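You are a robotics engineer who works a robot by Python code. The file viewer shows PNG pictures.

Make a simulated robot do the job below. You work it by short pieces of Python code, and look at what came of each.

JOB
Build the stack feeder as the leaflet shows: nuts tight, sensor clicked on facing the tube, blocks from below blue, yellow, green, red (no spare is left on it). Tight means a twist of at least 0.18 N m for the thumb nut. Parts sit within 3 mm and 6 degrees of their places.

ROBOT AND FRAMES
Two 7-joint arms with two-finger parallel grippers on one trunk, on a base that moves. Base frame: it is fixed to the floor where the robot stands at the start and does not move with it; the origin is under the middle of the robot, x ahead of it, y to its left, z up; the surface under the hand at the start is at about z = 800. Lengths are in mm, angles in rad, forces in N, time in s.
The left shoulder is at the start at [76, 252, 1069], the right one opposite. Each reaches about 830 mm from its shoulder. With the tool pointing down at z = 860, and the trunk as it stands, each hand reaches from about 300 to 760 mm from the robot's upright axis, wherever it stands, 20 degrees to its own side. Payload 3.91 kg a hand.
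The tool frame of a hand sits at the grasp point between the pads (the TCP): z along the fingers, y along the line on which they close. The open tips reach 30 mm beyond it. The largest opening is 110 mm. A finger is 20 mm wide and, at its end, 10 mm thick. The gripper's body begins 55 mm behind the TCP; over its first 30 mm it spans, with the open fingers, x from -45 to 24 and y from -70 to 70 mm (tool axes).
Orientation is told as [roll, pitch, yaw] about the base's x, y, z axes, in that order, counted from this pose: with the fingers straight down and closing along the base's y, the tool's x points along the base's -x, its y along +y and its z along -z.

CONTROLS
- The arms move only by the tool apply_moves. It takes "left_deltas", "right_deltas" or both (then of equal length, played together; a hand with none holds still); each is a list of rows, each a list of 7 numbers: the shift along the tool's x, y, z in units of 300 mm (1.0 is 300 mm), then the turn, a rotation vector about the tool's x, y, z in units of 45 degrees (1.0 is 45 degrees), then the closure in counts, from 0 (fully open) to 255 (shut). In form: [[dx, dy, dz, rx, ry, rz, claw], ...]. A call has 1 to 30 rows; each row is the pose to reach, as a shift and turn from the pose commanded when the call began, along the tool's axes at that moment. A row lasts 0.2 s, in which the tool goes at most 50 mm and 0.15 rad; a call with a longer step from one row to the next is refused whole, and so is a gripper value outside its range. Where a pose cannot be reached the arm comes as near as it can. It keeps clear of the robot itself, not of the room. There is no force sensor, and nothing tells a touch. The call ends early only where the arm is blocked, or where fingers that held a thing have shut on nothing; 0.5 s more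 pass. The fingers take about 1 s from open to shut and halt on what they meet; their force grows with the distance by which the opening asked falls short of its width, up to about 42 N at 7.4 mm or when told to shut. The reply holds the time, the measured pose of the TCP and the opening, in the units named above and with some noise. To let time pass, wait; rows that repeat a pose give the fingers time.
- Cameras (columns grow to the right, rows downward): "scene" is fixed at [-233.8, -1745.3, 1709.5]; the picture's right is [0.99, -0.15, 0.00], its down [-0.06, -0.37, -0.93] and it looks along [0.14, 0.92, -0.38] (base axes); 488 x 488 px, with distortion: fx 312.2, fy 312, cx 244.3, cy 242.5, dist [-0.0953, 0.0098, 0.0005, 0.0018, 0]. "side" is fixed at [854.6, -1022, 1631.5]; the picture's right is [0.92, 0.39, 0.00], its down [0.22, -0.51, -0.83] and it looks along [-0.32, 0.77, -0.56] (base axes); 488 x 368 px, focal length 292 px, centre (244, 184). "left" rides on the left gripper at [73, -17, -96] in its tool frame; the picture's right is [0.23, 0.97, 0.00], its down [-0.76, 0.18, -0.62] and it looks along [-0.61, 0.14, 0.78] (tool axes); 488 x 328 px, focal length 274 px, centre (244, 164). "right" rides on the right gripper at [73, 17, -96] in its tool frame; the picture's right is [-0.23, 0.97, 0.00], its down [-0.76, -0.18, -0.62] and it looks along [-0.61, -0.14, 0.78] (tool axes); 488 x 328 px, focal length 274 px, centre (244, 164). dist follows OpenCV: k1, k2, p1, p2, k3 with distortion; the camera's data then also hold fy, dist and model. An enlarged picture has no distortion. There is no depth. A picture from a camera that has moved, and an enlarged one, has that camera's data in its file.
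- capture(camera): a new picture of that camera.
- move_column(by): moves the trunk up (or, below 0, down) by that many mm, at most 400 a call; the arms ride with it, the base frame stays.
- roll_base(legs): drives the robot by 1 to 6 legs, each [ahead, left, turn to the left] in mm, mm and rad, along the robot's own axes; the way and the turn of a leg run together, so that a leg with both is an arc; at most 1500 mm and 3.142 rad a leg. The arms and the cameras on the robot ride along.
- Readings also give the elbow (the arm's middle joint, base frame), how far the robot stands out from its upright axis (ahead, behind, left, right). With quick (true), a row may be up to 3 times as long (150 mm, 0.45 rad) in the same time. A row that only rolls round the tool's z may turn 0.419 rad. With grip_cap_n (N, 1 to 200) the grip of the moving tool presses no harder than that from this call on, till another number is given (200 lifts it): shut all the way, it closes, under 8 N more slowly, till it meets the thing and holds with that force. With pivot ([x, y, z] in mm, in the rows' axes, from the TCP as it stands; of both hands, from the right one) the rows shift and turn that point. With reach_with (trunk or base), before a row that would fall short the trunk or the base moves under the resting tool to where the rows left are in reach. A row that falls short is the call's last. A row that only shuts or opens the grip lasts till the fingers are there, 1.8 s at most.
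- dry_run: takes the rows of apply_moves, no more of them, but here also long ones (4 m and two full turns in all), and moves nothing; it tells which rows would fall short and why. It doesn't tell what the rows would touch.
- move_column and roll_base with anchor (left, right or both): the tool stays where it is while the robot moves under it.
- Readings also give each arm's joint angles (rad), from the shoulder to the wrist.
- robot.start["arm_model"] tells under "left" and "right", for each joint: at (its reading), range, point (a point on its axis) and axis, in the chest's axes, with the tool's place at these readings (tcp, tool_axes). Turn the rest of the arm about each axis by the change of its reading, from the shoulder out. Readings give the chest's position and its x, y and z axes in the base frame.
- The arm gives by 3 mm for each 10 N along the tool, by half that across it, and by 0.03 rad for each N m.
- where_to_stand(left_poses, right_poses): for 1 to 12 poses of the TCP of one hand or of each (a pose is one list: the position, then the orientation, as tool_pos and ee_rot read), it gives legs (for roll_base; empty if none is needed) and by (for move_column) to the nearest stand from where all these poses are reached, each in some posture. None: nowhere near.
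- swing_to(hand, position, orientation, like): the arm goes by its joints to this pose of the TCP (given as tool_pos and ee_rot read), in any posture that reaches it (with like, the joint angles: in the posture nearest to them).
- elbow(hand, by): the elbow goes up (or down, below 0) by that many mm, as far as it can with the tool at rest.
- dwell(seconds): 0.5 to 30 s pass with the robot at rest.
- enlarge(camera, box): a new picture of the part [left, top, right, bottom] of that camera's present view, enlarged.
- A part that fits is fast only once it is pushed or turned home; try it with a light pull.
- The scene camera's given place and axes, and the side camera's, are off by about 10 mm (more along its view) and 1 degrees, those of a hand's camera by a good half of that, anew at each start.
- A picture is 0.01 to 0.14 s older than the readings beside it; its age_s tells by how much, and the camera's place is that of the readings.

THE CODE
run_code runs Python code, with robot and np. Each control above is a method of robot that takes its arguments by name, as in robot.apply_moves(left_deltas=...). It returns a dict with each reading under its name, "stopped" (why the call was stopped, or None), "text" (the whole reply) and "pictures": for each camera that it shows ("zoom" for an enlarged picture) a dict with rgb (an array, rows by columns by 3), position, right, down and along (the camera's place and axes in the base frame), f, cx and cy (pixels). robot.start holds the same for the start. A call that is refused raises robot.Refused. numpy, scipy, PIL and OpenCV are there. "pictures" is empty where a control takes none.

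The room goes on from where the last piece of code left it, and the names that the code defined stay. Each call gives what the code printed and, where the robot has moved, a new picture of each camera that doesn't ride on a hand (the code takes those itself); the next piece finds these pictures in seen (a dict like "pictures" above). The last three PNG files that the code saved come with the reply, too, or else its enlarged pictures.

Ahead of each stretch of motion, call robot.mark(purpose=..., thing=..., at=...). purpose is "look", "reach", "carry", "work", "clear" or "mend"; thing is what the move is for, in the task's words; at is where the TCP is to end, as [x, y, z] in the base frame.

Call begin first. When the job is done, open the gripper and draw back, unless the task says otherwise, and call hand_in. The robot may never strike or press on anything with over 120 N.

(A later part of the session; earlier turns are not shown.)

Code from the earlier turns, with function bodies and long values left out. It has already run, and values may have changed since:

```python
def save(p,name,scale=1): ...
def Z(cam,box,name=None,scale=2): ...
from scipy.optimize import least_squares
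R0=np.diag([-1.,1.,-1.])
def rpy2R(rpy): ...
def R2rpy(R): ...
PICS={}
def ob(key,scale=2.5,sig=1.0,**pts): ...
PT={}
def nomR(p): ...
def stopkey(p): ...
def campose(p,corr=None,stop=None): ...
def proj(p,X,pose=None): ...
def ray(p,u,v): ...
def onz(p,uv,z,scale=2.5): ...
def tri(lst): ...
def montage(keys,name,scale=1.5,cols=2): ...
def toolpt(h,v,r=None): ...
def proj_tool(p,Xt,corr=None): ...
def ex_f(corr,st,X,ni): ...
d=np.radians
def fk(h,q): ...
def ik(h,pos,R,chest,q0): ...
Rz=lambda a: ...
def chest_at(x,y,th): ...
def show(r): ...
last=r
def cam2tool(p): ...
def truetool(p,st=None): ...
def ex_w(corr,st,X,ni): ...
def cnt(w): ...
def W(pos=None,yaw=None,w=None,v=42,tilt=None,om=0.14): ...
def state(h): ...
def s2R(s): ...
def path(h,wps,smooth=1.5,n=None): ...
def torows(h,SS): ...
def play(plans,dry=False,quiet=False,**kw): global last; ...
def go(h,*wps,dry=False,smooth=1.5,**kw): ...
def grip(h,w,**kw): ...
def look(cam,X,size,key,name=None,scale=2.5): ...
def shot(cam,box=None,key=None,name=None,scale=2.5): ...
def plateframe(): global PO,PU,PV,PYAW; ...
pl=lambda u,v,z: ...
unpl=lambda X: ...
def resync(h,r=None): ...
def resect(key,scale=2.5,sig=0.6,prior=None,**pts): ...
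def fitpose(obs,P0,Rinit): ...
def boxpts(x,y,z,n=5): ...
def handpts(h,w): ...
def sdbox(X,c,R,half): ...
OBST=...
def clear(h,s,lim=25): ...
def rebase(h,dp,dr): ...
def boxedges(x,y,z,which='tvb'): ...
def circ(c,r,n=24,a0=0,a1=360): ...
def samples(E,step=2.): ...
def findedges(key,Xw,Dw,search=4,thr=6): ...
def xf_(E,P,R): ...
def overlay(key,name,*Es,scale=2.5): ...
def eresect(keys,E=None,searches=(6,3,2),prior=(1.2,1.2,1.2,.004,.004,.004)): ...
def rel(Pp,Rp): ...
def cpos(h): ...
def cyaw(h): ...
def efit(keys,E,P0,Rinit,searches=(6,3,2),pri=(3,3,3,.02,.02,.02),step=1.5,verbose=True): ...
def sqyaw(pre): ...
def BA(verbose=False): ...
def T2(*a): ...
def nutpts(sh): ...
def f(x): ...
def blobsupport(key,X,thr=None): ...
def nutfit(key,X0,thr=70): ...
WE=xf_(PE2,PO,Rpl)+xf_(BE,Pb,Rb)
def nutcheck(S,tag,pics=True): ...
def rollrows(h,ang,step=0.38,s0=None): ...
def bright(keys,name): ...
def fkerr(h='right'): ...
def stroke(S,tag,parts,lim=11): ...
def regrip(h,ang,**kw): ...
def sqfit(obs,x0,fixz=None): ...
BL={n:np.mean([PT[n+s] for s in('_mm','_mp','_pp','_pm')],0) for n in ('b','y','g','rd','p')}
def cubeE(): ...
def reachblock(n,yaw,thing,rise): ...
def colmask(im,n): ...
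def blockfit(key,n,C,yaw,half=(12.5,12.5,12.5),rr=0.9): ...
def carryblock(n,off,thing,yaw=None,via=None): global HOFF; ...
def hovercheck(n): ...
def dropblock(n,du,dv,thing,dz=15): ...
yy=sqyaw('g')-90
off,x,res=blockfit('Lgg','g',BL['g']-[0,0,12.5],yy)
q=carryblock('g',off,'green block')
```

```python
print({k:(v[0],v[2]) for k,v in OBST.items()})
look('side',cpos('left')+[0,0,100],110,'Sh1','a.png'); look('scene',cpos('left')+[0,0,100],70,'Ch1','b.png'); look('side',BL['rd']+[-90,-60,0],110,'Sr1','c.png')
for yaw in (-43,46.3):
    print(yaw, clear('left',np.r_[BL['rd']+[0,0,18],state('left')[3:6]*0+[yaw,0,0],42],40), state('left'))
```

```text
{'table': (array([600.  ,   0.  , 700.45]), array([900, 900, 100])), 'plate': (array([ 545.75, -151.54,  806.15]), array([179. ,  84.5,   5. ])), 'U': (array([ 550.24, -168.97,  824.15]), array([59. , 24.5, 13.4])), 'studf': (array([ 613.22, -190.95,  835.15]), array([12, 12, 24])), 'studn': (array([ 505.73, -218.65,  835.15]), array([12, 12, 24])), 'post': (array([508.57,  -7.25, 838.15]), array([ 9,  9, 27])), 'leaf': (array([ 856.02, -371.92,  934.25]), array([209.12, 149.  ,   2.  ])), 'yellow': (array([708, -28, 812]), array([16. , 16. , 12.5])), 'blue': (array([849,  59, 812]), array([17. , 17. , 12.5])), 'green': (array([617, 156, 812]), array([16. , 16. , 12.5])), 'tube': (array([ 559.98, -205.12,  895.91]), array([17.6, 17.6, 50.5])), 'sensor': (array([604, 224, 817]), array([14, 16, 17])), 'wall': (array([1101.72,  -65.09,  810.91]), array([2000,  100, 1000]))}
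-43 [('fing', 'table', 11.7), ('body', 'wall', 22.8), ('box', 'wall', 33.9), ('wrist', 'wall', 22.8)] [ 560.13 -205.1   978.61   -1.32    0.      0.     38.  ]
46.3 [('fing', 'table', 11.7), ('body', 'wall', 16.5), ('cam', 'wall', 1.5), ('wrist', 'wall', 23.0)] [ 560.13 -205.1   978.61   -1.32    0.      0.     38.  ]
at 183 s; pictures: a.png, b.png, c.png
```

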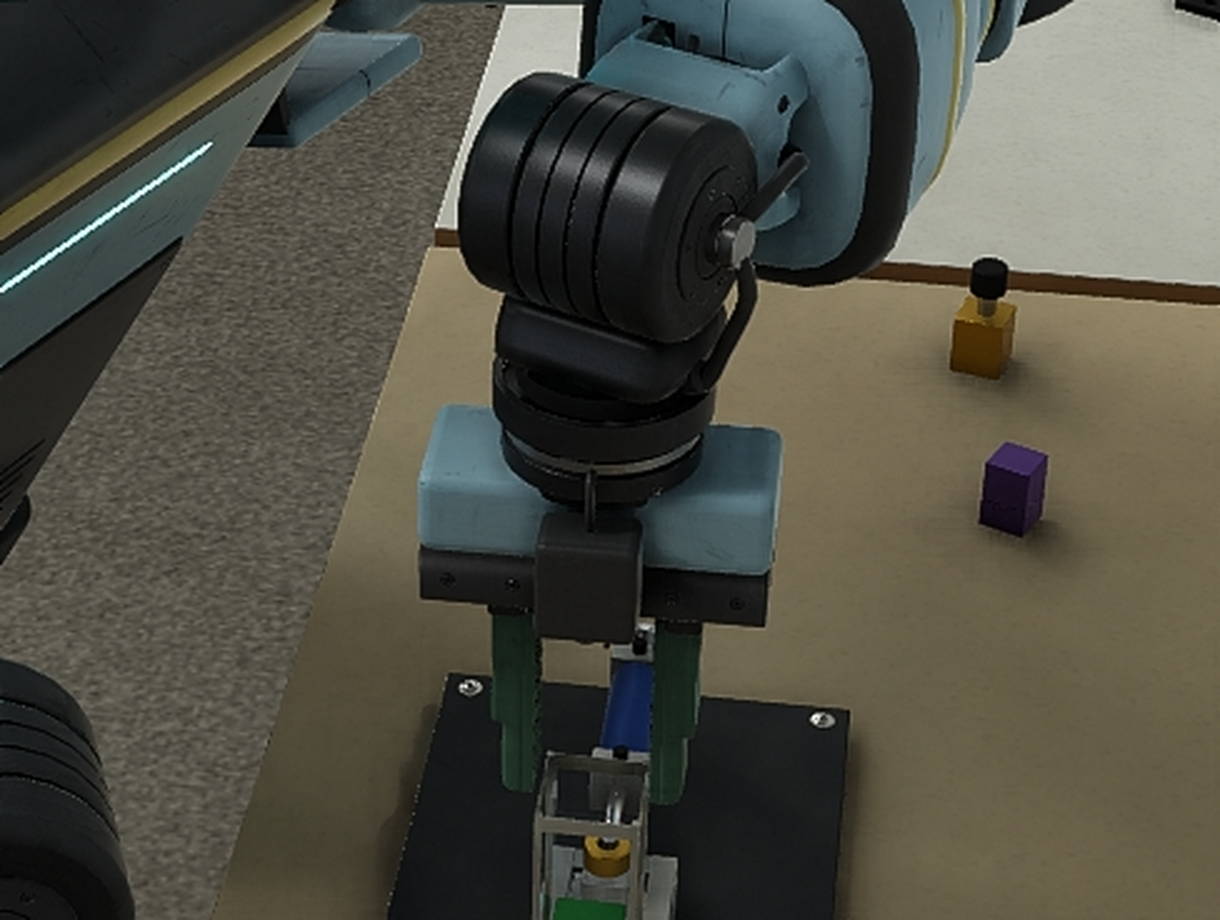

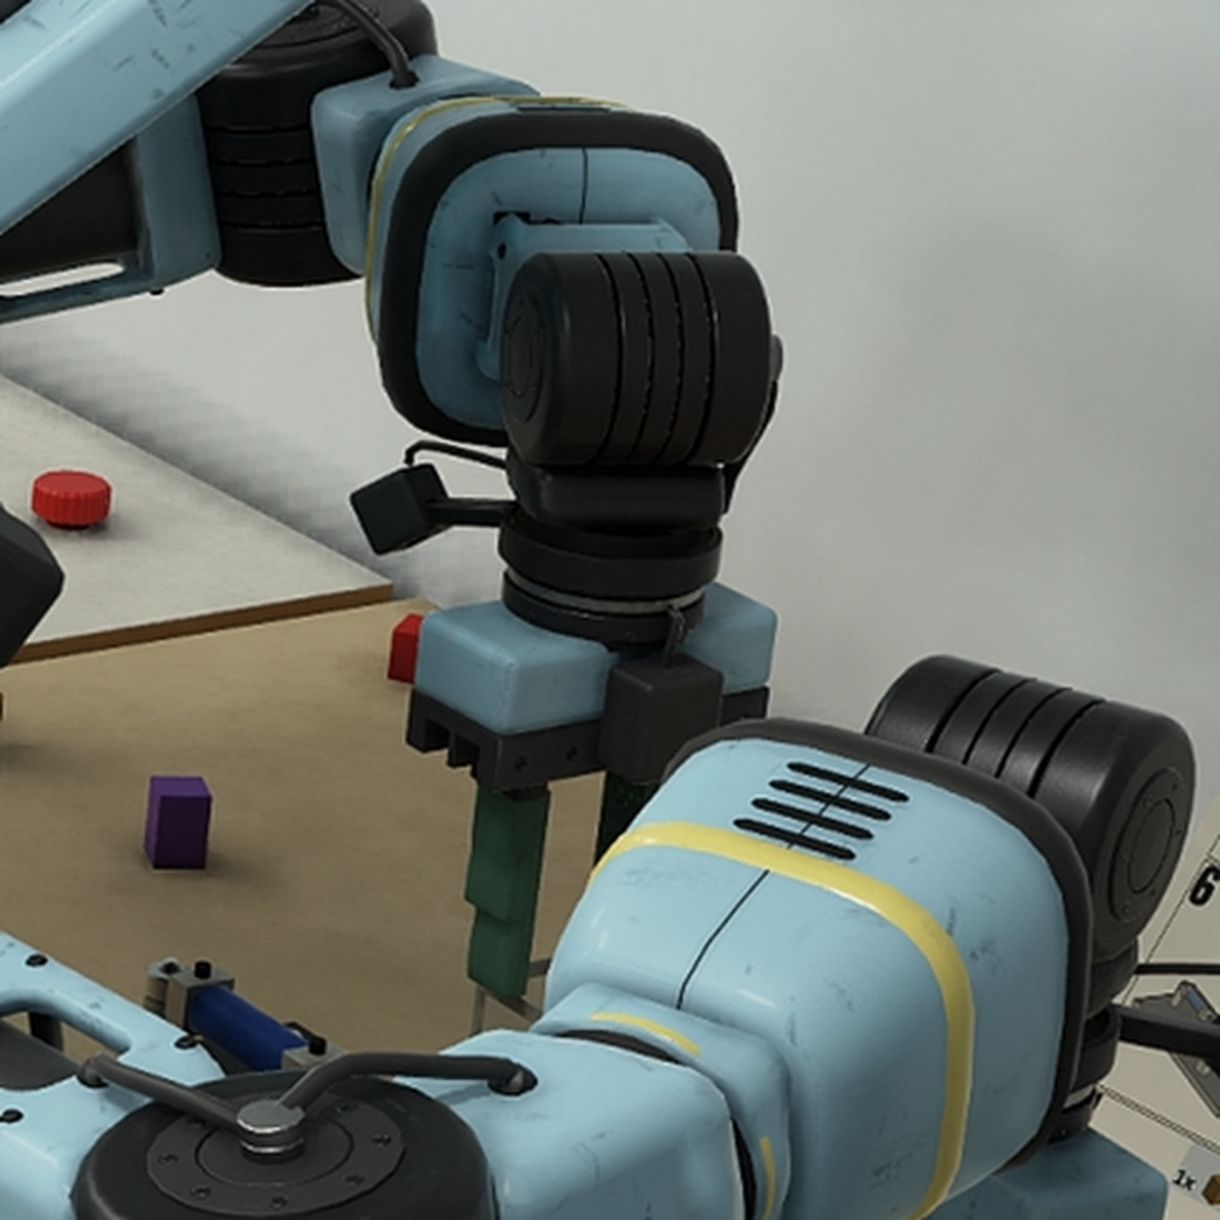

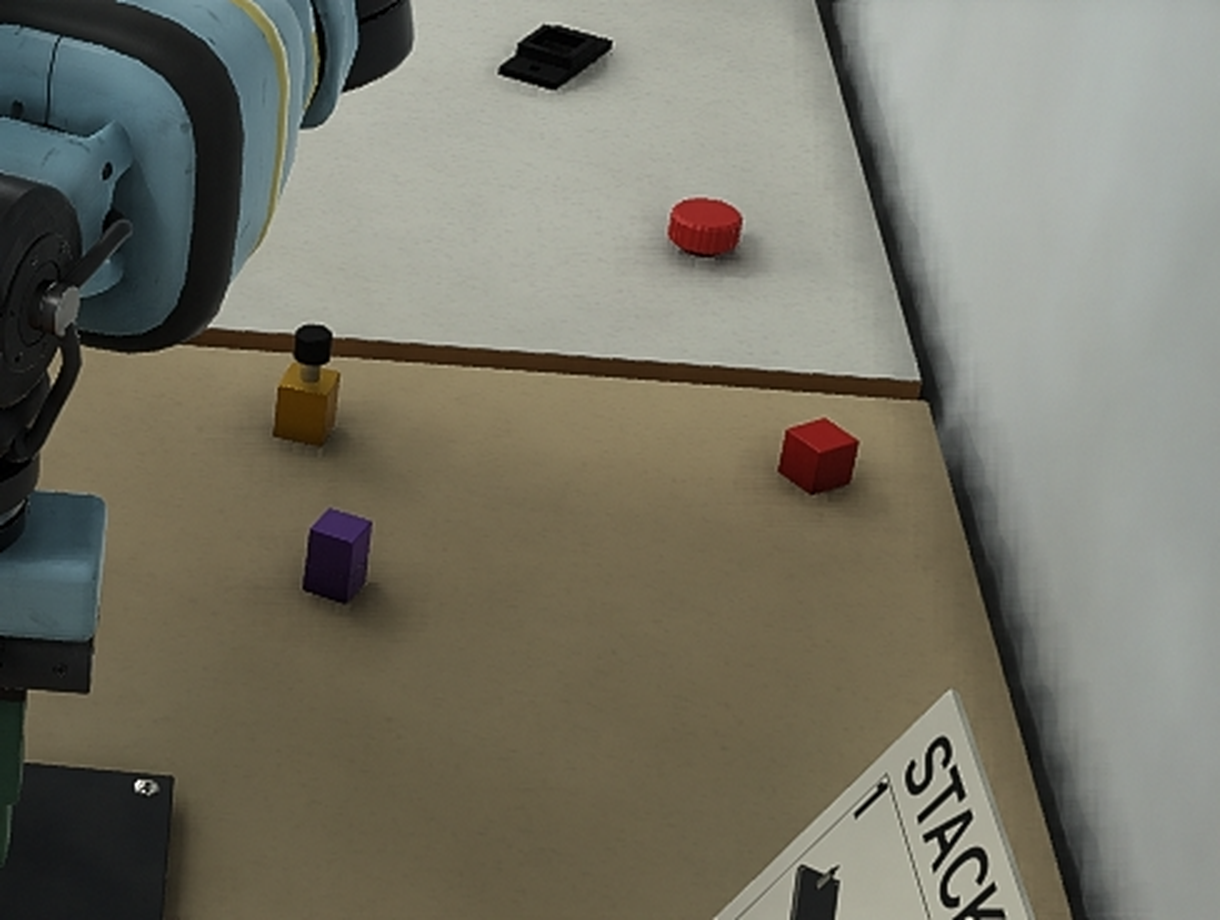

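```python
for uv in [(929,402),(965,530),(1005,670),(1068,900)]:
    print(unpl(onz('Sr1',uv,799.2)))
print('red',unpl(BL['rd']), unpl(onz('Sr1',(821,435),824.1)))
cs=[onz('Sr1',uv,824.1) for uv in [(784,430),(827,418),(859,440),(817,454)]]; print(np.array(cs)); 
for i in range(4): e=cs[(i+1)%4]-cs[i]; print(np.linalg.norm(e),np.degrees(np.arctan2(e[1],e[0]))%90)
print(clear('left',np.r_[BL['rd']+[0,0,18],d(-43),0,0,42],40))
# neighbour table edge
for uv in [(700,388),(900,397)]: print('nb',unpl(onz('Sr1',uv,799.2)))
```

```text
[-618.58  445.18  -11.71]
[-499.19  445.09  -11.71]
[-384.11  445.27  -11.71]
[-222.96  444.45  -11.71]
red [-535.01  379.26   13.19] [-534.71  378.59   13.19]
[[775.67 405.18 824.1 ]
 [793.08 424.83 824.1 ]
 [810.08 409.96 824.1 ]
 [793.45 388.94 824.1 ]]
26.25350515305258 48.45072308283414
22.58468922250091 48.82078169464499
26.797586445941565 51.654237168786636
24.084376987058143 47.602977937540004
[('fing', 'table', 11.7), ('body', 'wall', 17.3), ('box', 'wall', 39.7), ('wrist', 'wall', 23.6)]
nb [-615.07  332.51  -11.71]
nb [-621.42  431.43  -11.71]
at 183 s; pictures: none, as the robot has not moved
```

```python
print([k for k in last if 'chest' in k])
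ch=(np.array(last['chest position']),np.array([last[k] for k in last if 'chest' in k and 'position' not in k]).reshape(3,3).T)
G=BL['rd']+[0,0,18]
qq,e,el=ik('left',G,Rz(d(-42))@R0,ch,np.array([2.068, 1.175, -1.658, 2.135, 1.482, -1.463, -0.093])); print(qq,e,'elbow',unpl(el),'wrist',unpl(ch[0]+ch[1]@fk('left',qq)[2][5]))
for k in ('yellow','blue','green'): OBST.pop(k,None)
OBST['weight']=(np.array([555,351,828.]),np.eye(3),np.array([16,16,29.]))
OBST['nb']=(pl(-618-300,150,-11.7-80),OBST['plate'][1],np.array([300,300,100.]))
print(OBST['plate'][1], clear('left',np.r_[G,d(-42),0,0,42],60))
```

```text
['chest position', 'chest axes']
[ 2.05  1.05 -1.61  0.94  1.6  -1.48 -0.7 ] 0.0031967906158453198 elbow [-593.31   77.49  249.21] wrist [-534.98  379.26  221.17]
[[ 0.25  0.97  0.  ]
 [-0.97  0.25  0.  ]
 [ 0.    0.    1.  ]] [('fing', 'table', 11.7), ('fing', 'wall', 44.7), ('fing', 'nb', 56.8), ('body', 'wall', 17.5), ('box', 'wall', 39.2), ('flange', 'wall', 43.4), ('wrist', 'wall', 23.8)]
at 183 s; pictures: none, as the robot has not moved
```

```python
yy=-42.0; reachblock('rd',yy,'red block',14)
off,x,res=blockfit('Lgrd','rd',BL['rd']-[0,0,12.5],yy); look('side',cpos('left')+[0,0,80],110,None,'b.png');
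```

```text
[ 560.83 -203.24  984.87] [('fing', 'tube', 8.5)]
[ 569.04 -181.66  992.33] [('fing', 'tube', 15.9)]
[792.77 406.65 881.51] [('body', 'wall', 18.3)]
[793.26 407.94 864.07] [('body', 'wall', 17.5)]
[793.26 407.94 848.08] [('body', 'wall', 17.5)]
[793.26 407.94 842.11] [('body', 'wall', 17.5)]
21 rows; dry: every row is in reach
left t 187.3 rows 21 cmd [793.26 407.94 842.11] -42.0 err [ 0.64 -3.44  1.09] [-0.45 -4.98 -1.96] w 40.9 q [2.053, 1.044, -1.616, 0.944, 1.606, -1.466, -0.695] chest [204.6, -102.0, 1088.6]
blockfit [0.06 1.98 1.31 2.55] res 0.38 in tool [ 1.28  1.51 30.5 ]
at 187 s; pictures: scene, side, a.png, b.png
```

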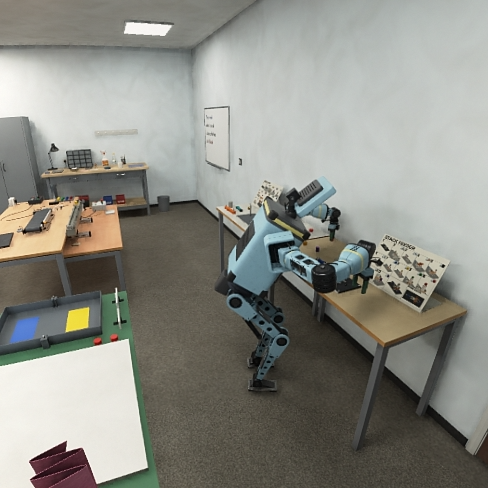

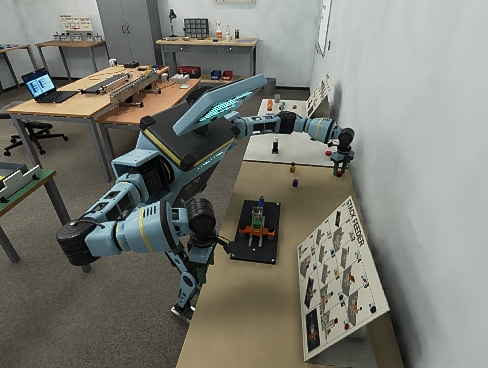

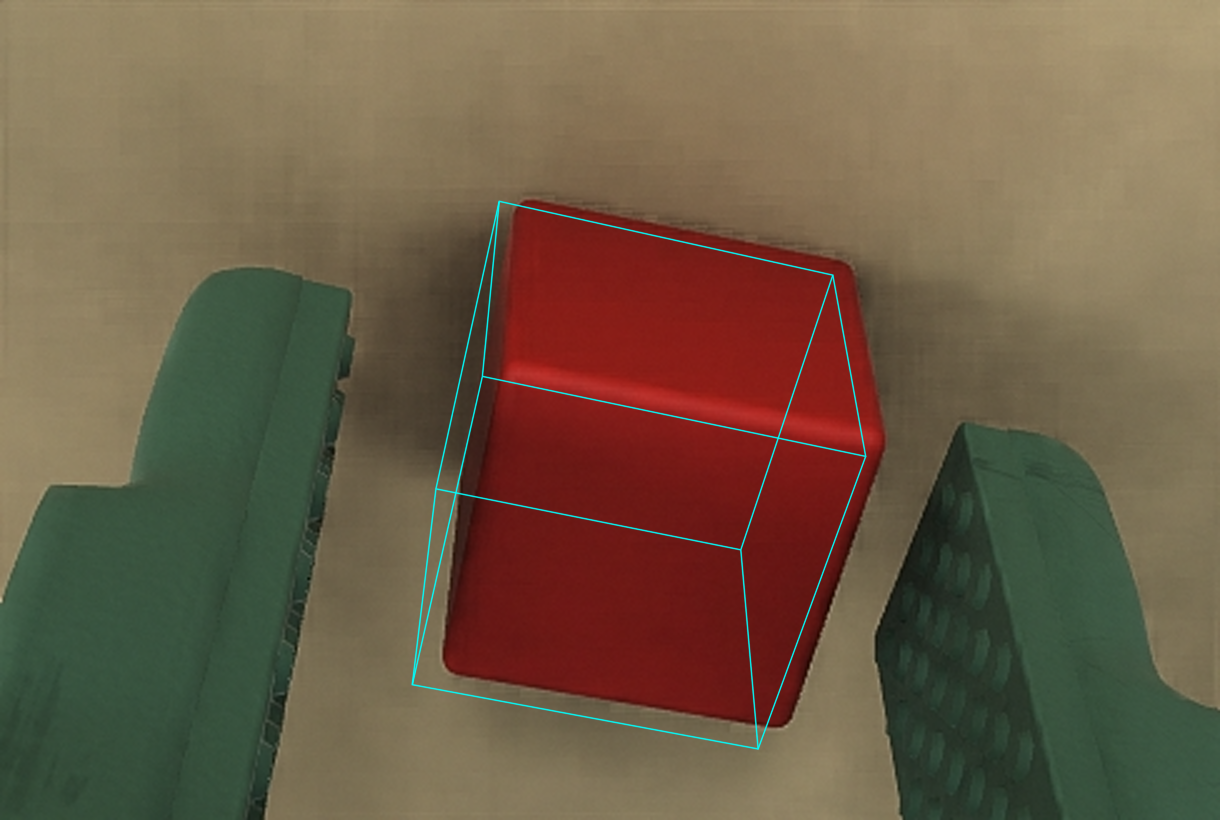

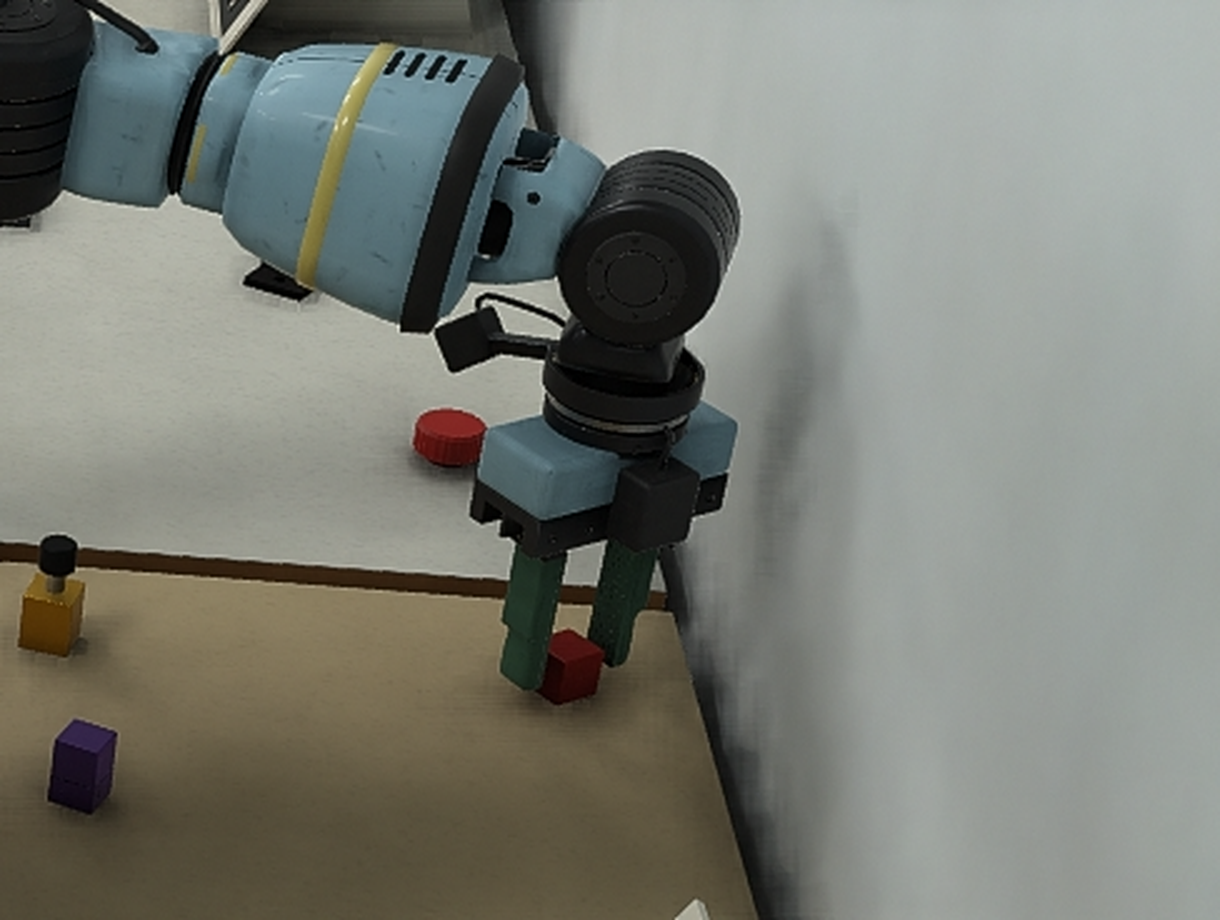

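```python
look('side',PT['knob']-[0,0,28],40,'Sw1'); look('scene',PT['knob']-[0,0,28],40,'Cw1')
q=carryblock('rd',off,'red block'); print(q)
```

```text
left t 188.3 rows 1 cmd [793.26 407.94 842.11] -42.0 err [ 0.64 -3.44  1.29] [-1.12 -5.72 -1.95] w 23.5 q [2.053, 1.044, -1.616, 0.944, 1.606, -1.464, -0.695] chest [204.5, -101.9, 1088.6]
23 rows; dry: every row is in reach
left t 193.2 rows 23 cmd [ 560.15 -206.4   993.11] -75.56 err [-0.85 -2.5   0.79] [-5.09 -0.27 -4.26] w 23.5 q [2.375, 0.091, -1.52, 1.658, 1.833, -1.614, 0.398] chest [204.1, -101.9, 1084.7]
eresect ['Lhrd'] tool-cmd [-0.07 -0.09 -0.57] [-6.14  4.1  -0.13] n 423 med 0.20433418756496663
block centre [  0.72   0.05 151.13] gap 3.428767414590709
[  0.72   0.05 151.13]
at 193 s; pictures: scene, side, a.png, b.png
```

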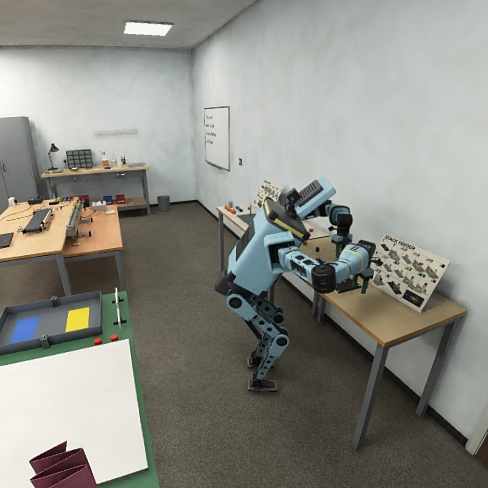

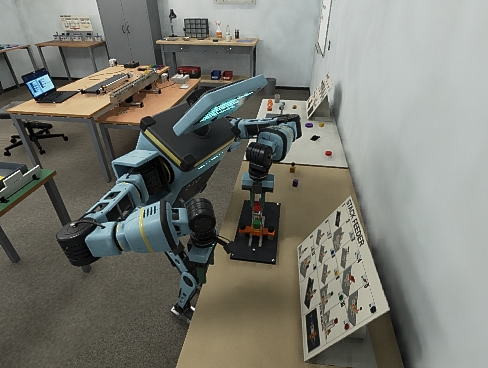

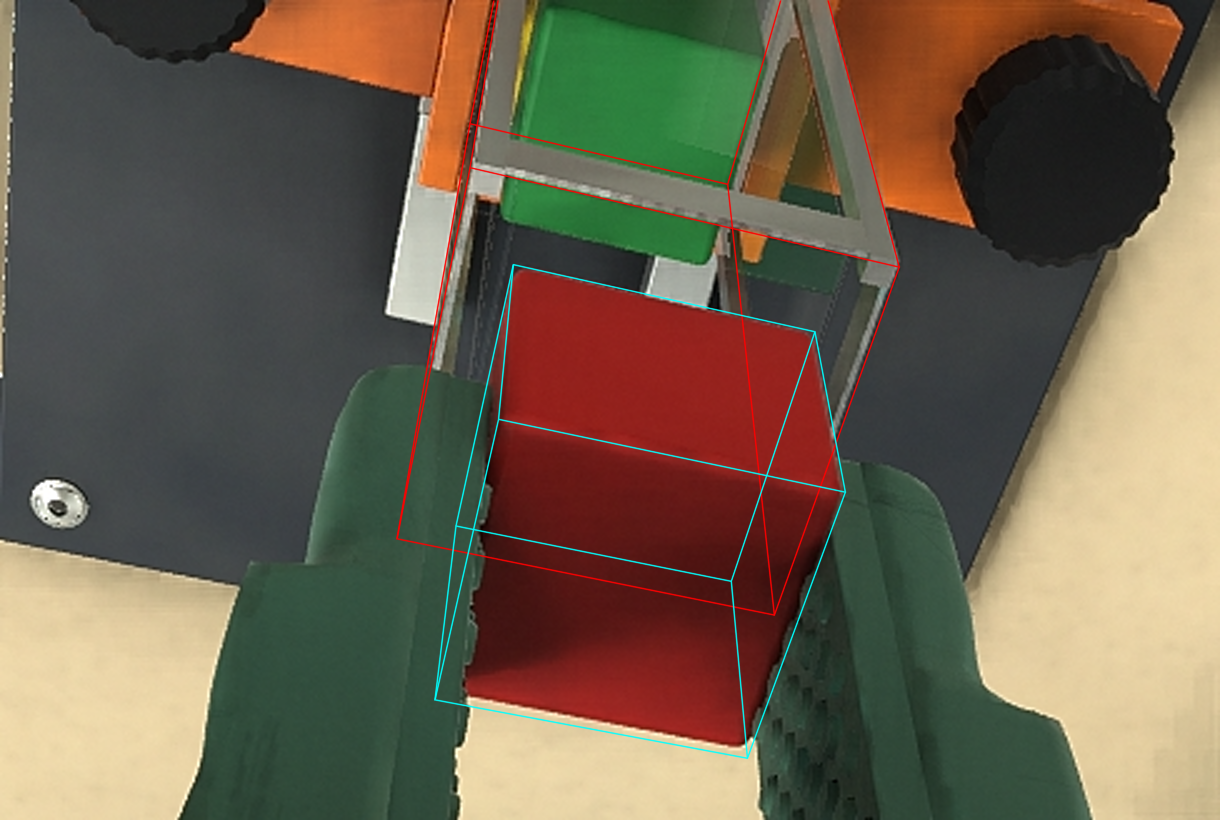

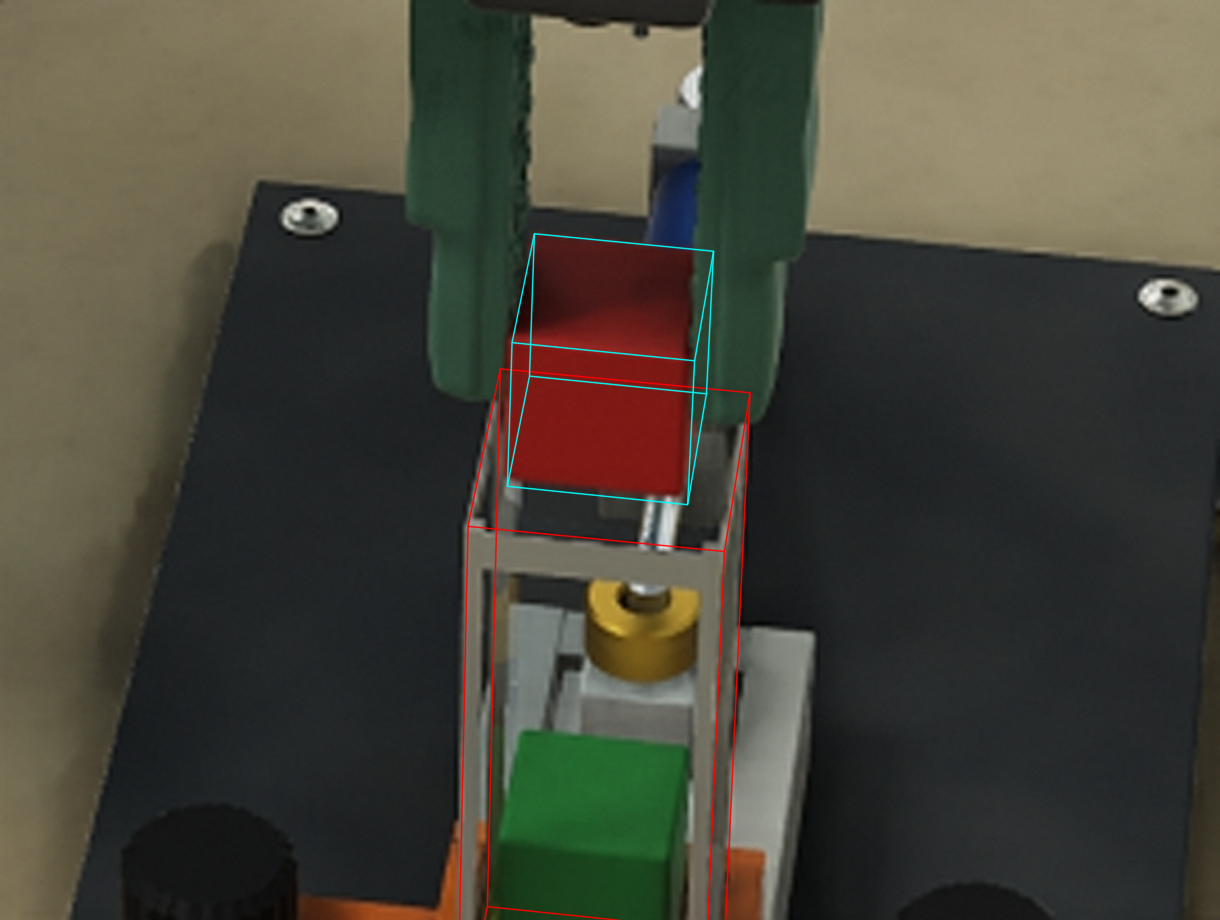

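```python
print(dropblock('rd',-0.4,0.5,'red block',dz=3.4+11.3))
```

```text
left t 194.5 rows 5 cmd [ 560.54 -205.89  978.41] -75.56 err [-0.64 -2.21  1.19] [-7.03 -0.76 -4.26] w 23.5 q [2.351, 0.094, -1.538, 1.674, 1.806, -1.597, 0.407] chest [204.1, -101.9, 1084.7]
eresect ['Lird'] tool-cmd [ 0.08 -0.43 -0.52] [-6.11  6.27  0.25] n 447 med 0.2294153637860406
block [  0.67   0.53 136.48]
in-hand change 0.04718629849702901
left t 195.1 rows 1 cmd [ 560.54 -205.89  978.41] -75.56 err [-0.54 -2.31  1.19] [-7.03 -0.76 -4.26] w 37.8 q [2.351, 0.094, -1.538, 1.674, 1.806, -1.597, 0.407] chest [204.1, -102.0, 1084.7]
True
at 195 s; pictures: scene, side, a.png, b.png
```

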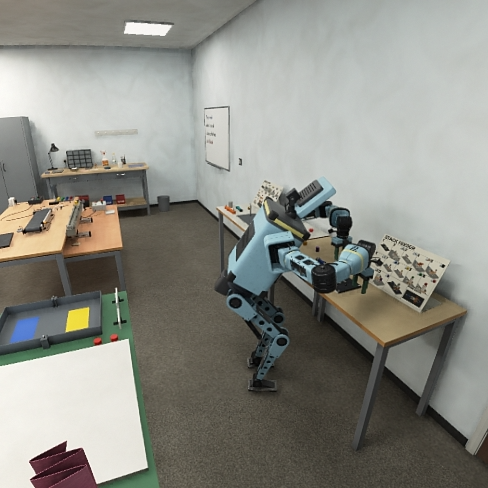

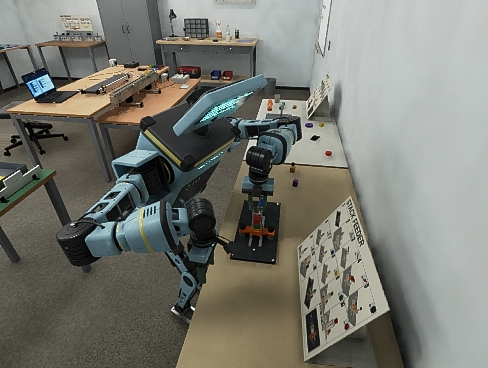

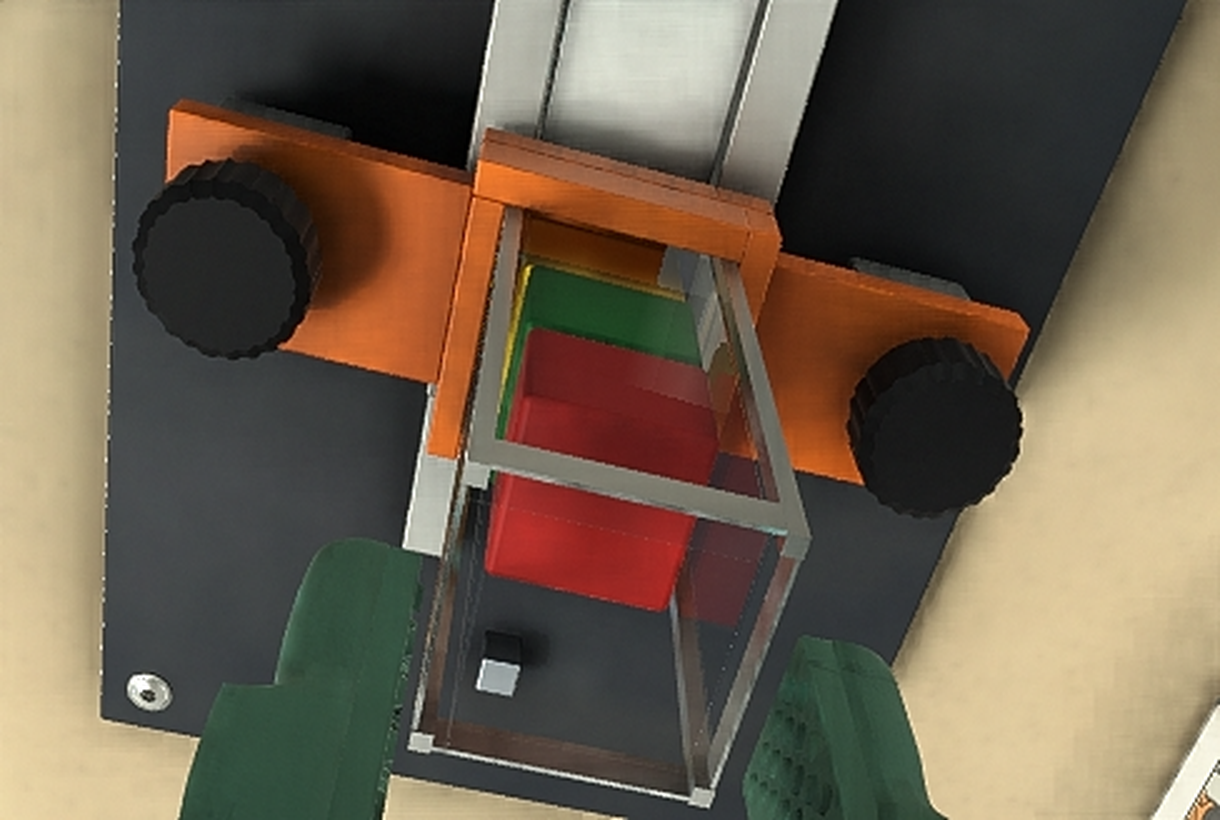

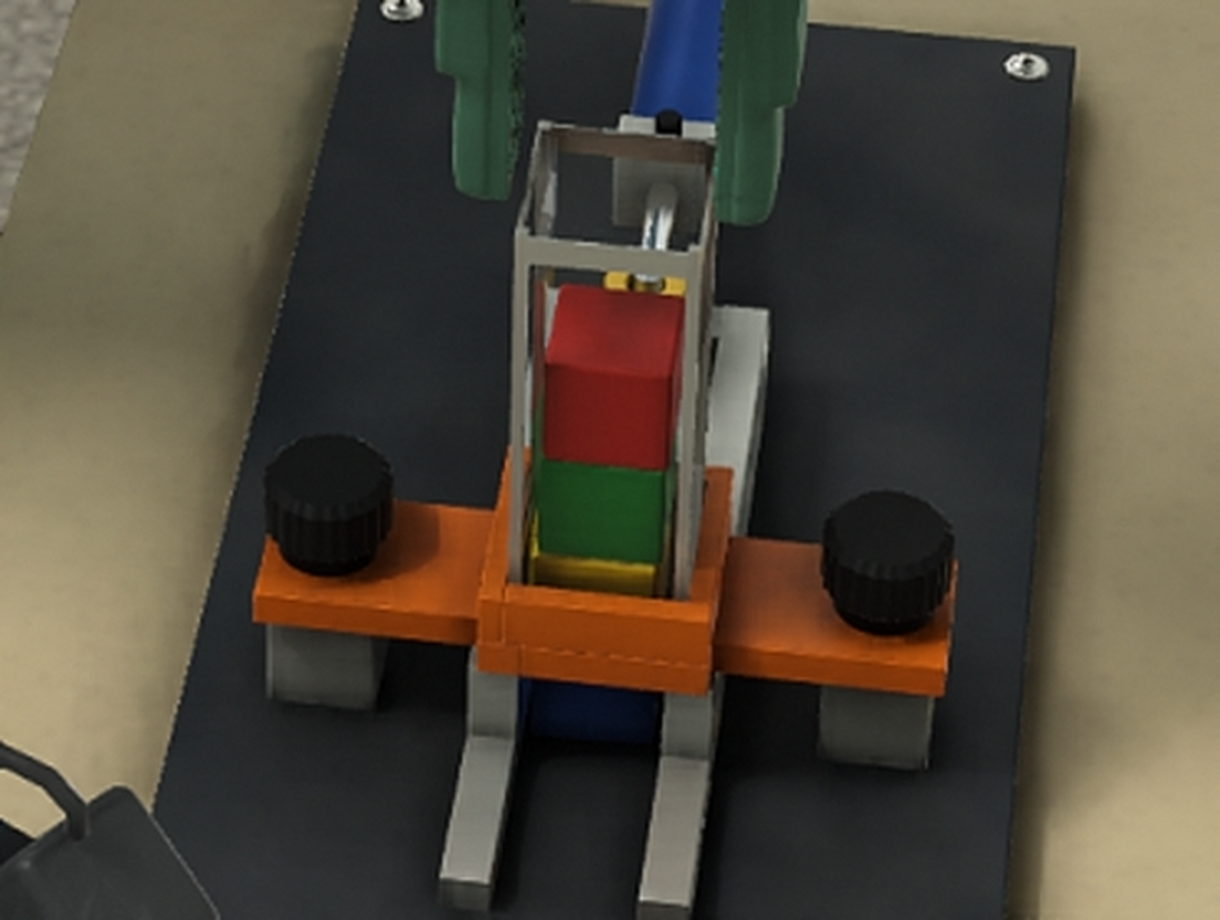

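```python
save(PICS['Sw1'],'a.png',2.5); save(PICS['Cw1'],'b.png',2.5); save(PICS['L0a'],'c.png',2.5)
```

```text
at 195 s; pictures: a.png, b.png, c.png
```

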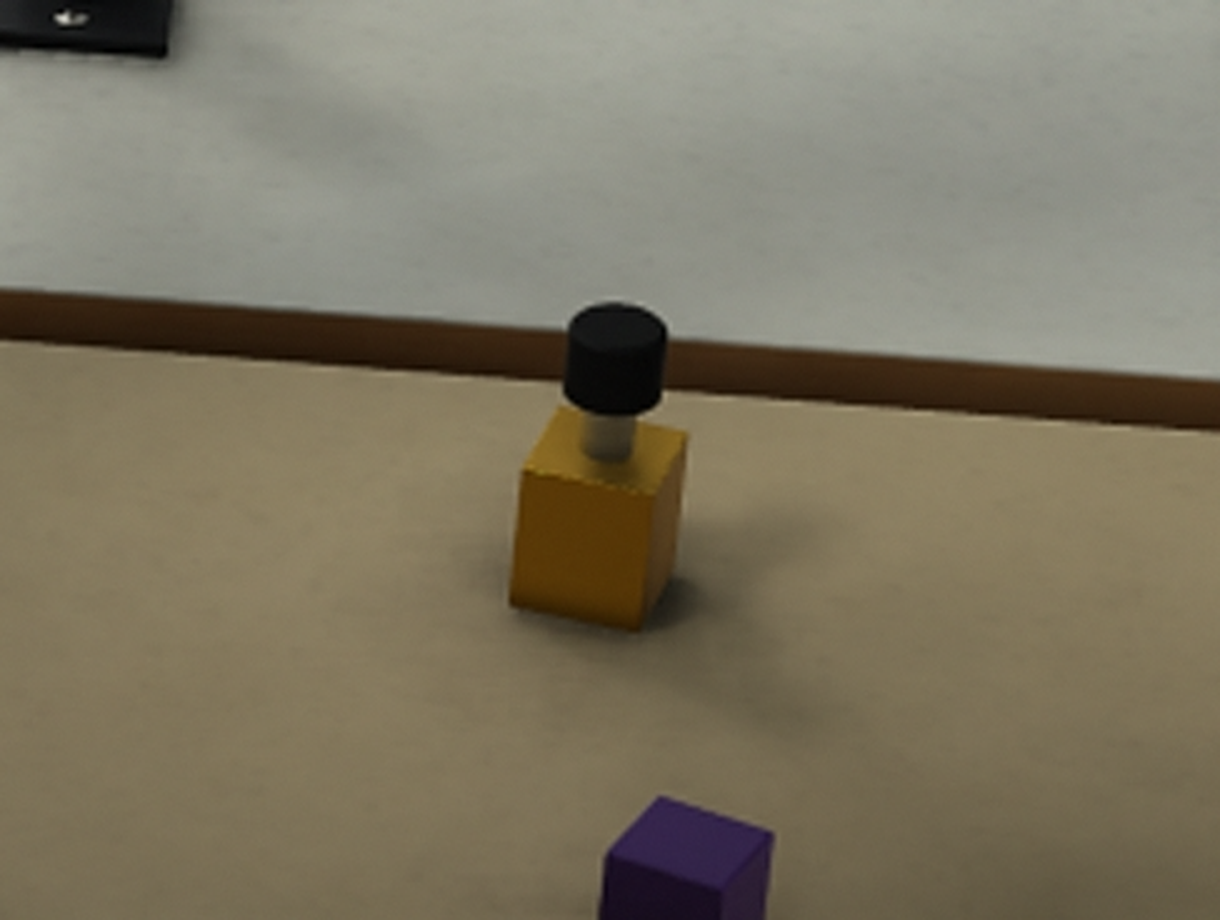

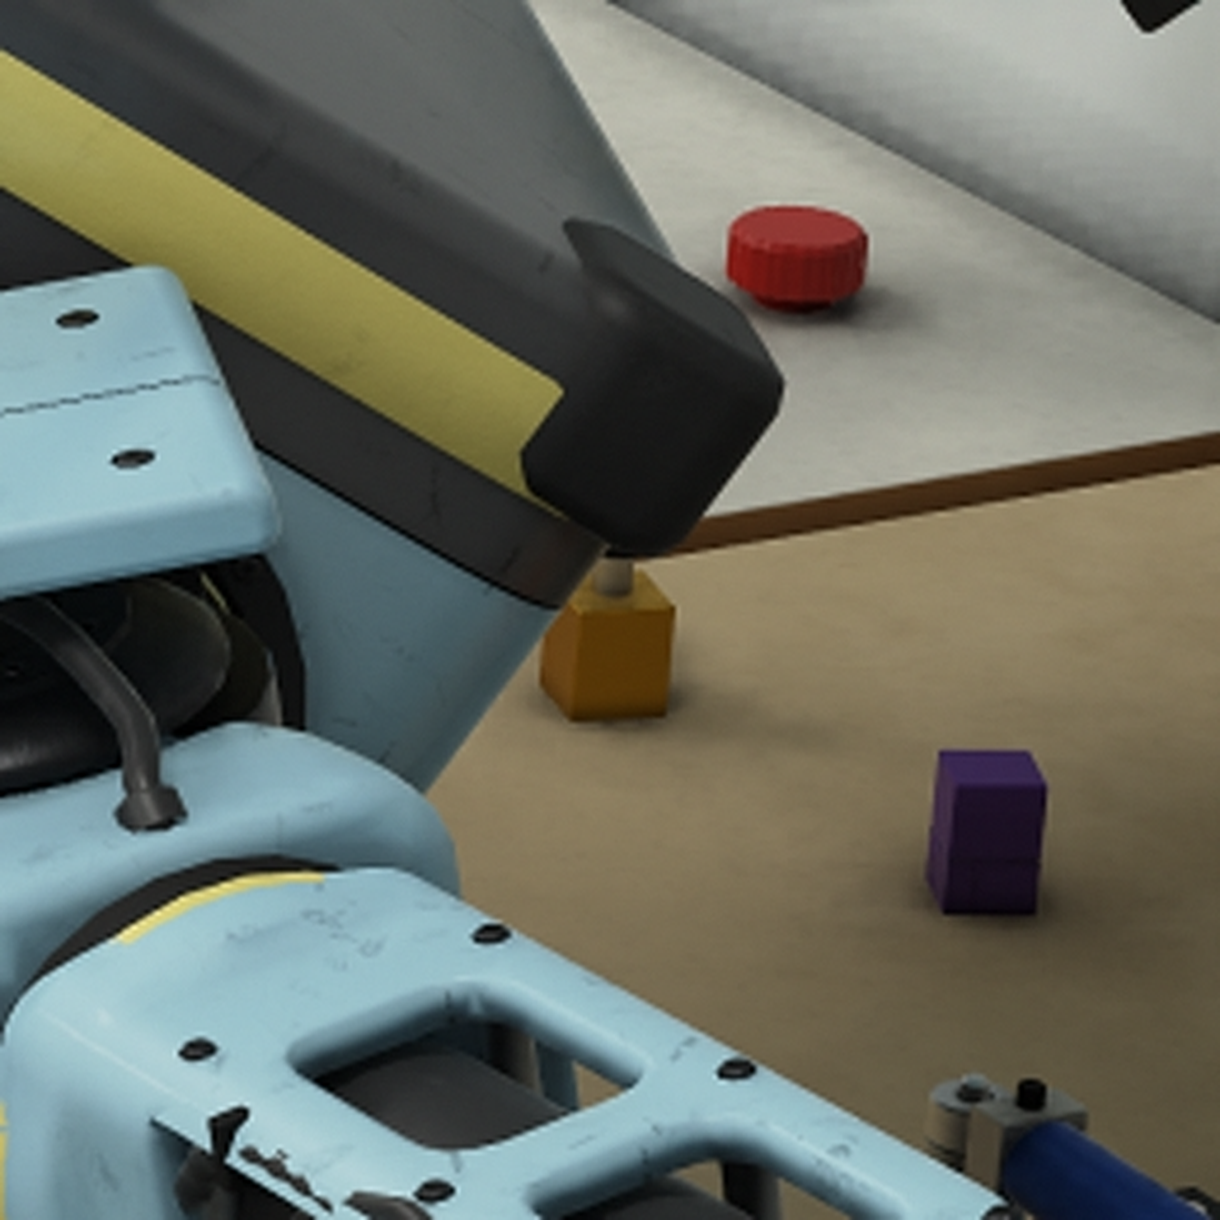

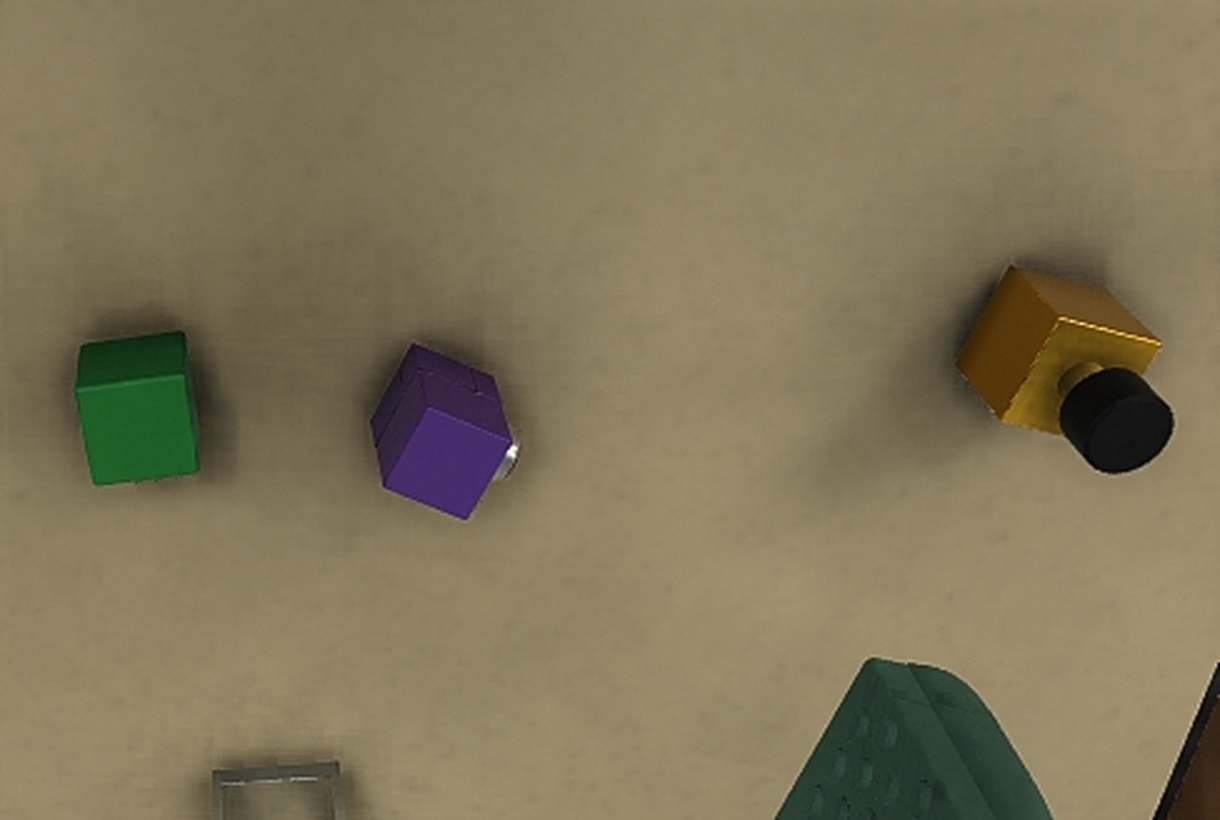

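```python
obs=[('Sw1',(-1,-1,1),(523,469)),('Sw1',(1,-1,1),(652,492)),('Sw1',(1,1,1),(688,431)),('Sw1',(-1,1,1),(560,407)),('Sw1',(-1,-1,0),(509,607)),('Sw1',(1,-1,0),(641,632)),('Sw1',(0,0,2),(617,329)),
('Cw1',(1,-1,1),(675,606)),('Cw1',(-1,-1,1),(578,612)),('Cw1',(1,-1,0),(666,716)),('Cw1',(-1,-1,0),(570,720)),('Cw1',(-1,1,0),(539,680)),
('L0a',(-1,-1,1),(1060,318)),('L0a',(-1,1,1),(1161,343)),('L0a',(1,-1,1),(1003,422)),('L0a',(-1,-1,0),(1011,266)),('L0a',(1,-1,0),(957,366)),('L0a',(0,0,2),(1128,433))]
def f(x):
    return np.concatenate([proj(k,np.array([x[0],x[1],x[2]])+Rz(x[3])@[a*x[4],b*x[4],[0,x[5],x[6]][c]])-np.array(uv)/2.5 for k,(a,b,c),uv in obs])
s=least_squares(f,[555,351,799.2,0,12.5,29,57]); print(s.x,np.degrees(s.x[3]),np.sqrt(np.mean(s.fun**2))); WF=s.x
WTE=boxedges((-12.5,12.5),(-12.5,12.5),(0,30))+circ((0,0,58),9)+circ((0,0,46),9)
overlay('Sw1','a.png',[],xf_(WTE,WF[:3],Rz(WF[3])))
# blocks
eresect(['Ldrd'],WE); eresect(['Ldg'],WE)
sqfit([('Sdrd',(-1,-1),(559,285)),('Sdrd',(-1,1),(684,296)),('Sdrd',(1,-1),(547,364)),('Sdrd',(1,1),(671,376)),('Ldrd',(1,1),(484,573)),('Ldrd',(1,-1),(669,612))],[0,0,99,12.4,0],99)
sqfit([('Sdg',(-1,-1),(555,380)),('Sdg',(-1,1),(679,391)),('Sdg',(1,-1),(541,461)),('Sdg',(1,1),(664,473)),('Ldg',(-1,1),(510,335)),('Ldg',(-1,-1),(689,374)),('Ldg',(1,-1),(644,535))],[0,0,74,12.4,0],74.3)
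```

```text
[554.97 353.05 801.09   0.    12.17  29.01  53.97] 0.23003558356420997 0.9502108489812249
eresect ['Ldrd'] tool-cmd [-0.44 -0.44 -0.6 ] [-7.5   2.72 -0.2 ] n 431 med 0.26131861778669074
eresect ['Ldg'] tool-cmd [-0.04  0.89 -0.53] [-1.63 -2.57  3.9 ] n 453 med 0.2949922515559985
u,v,z,half [  7.9    0.89 101.21   2.19] yaw -6.32 rms 22.68
u,v,z,half [-2.62  3.49 73.59  4.85] yaw 42.17 rms 23.84
at 195 s; pictures: a.png
```

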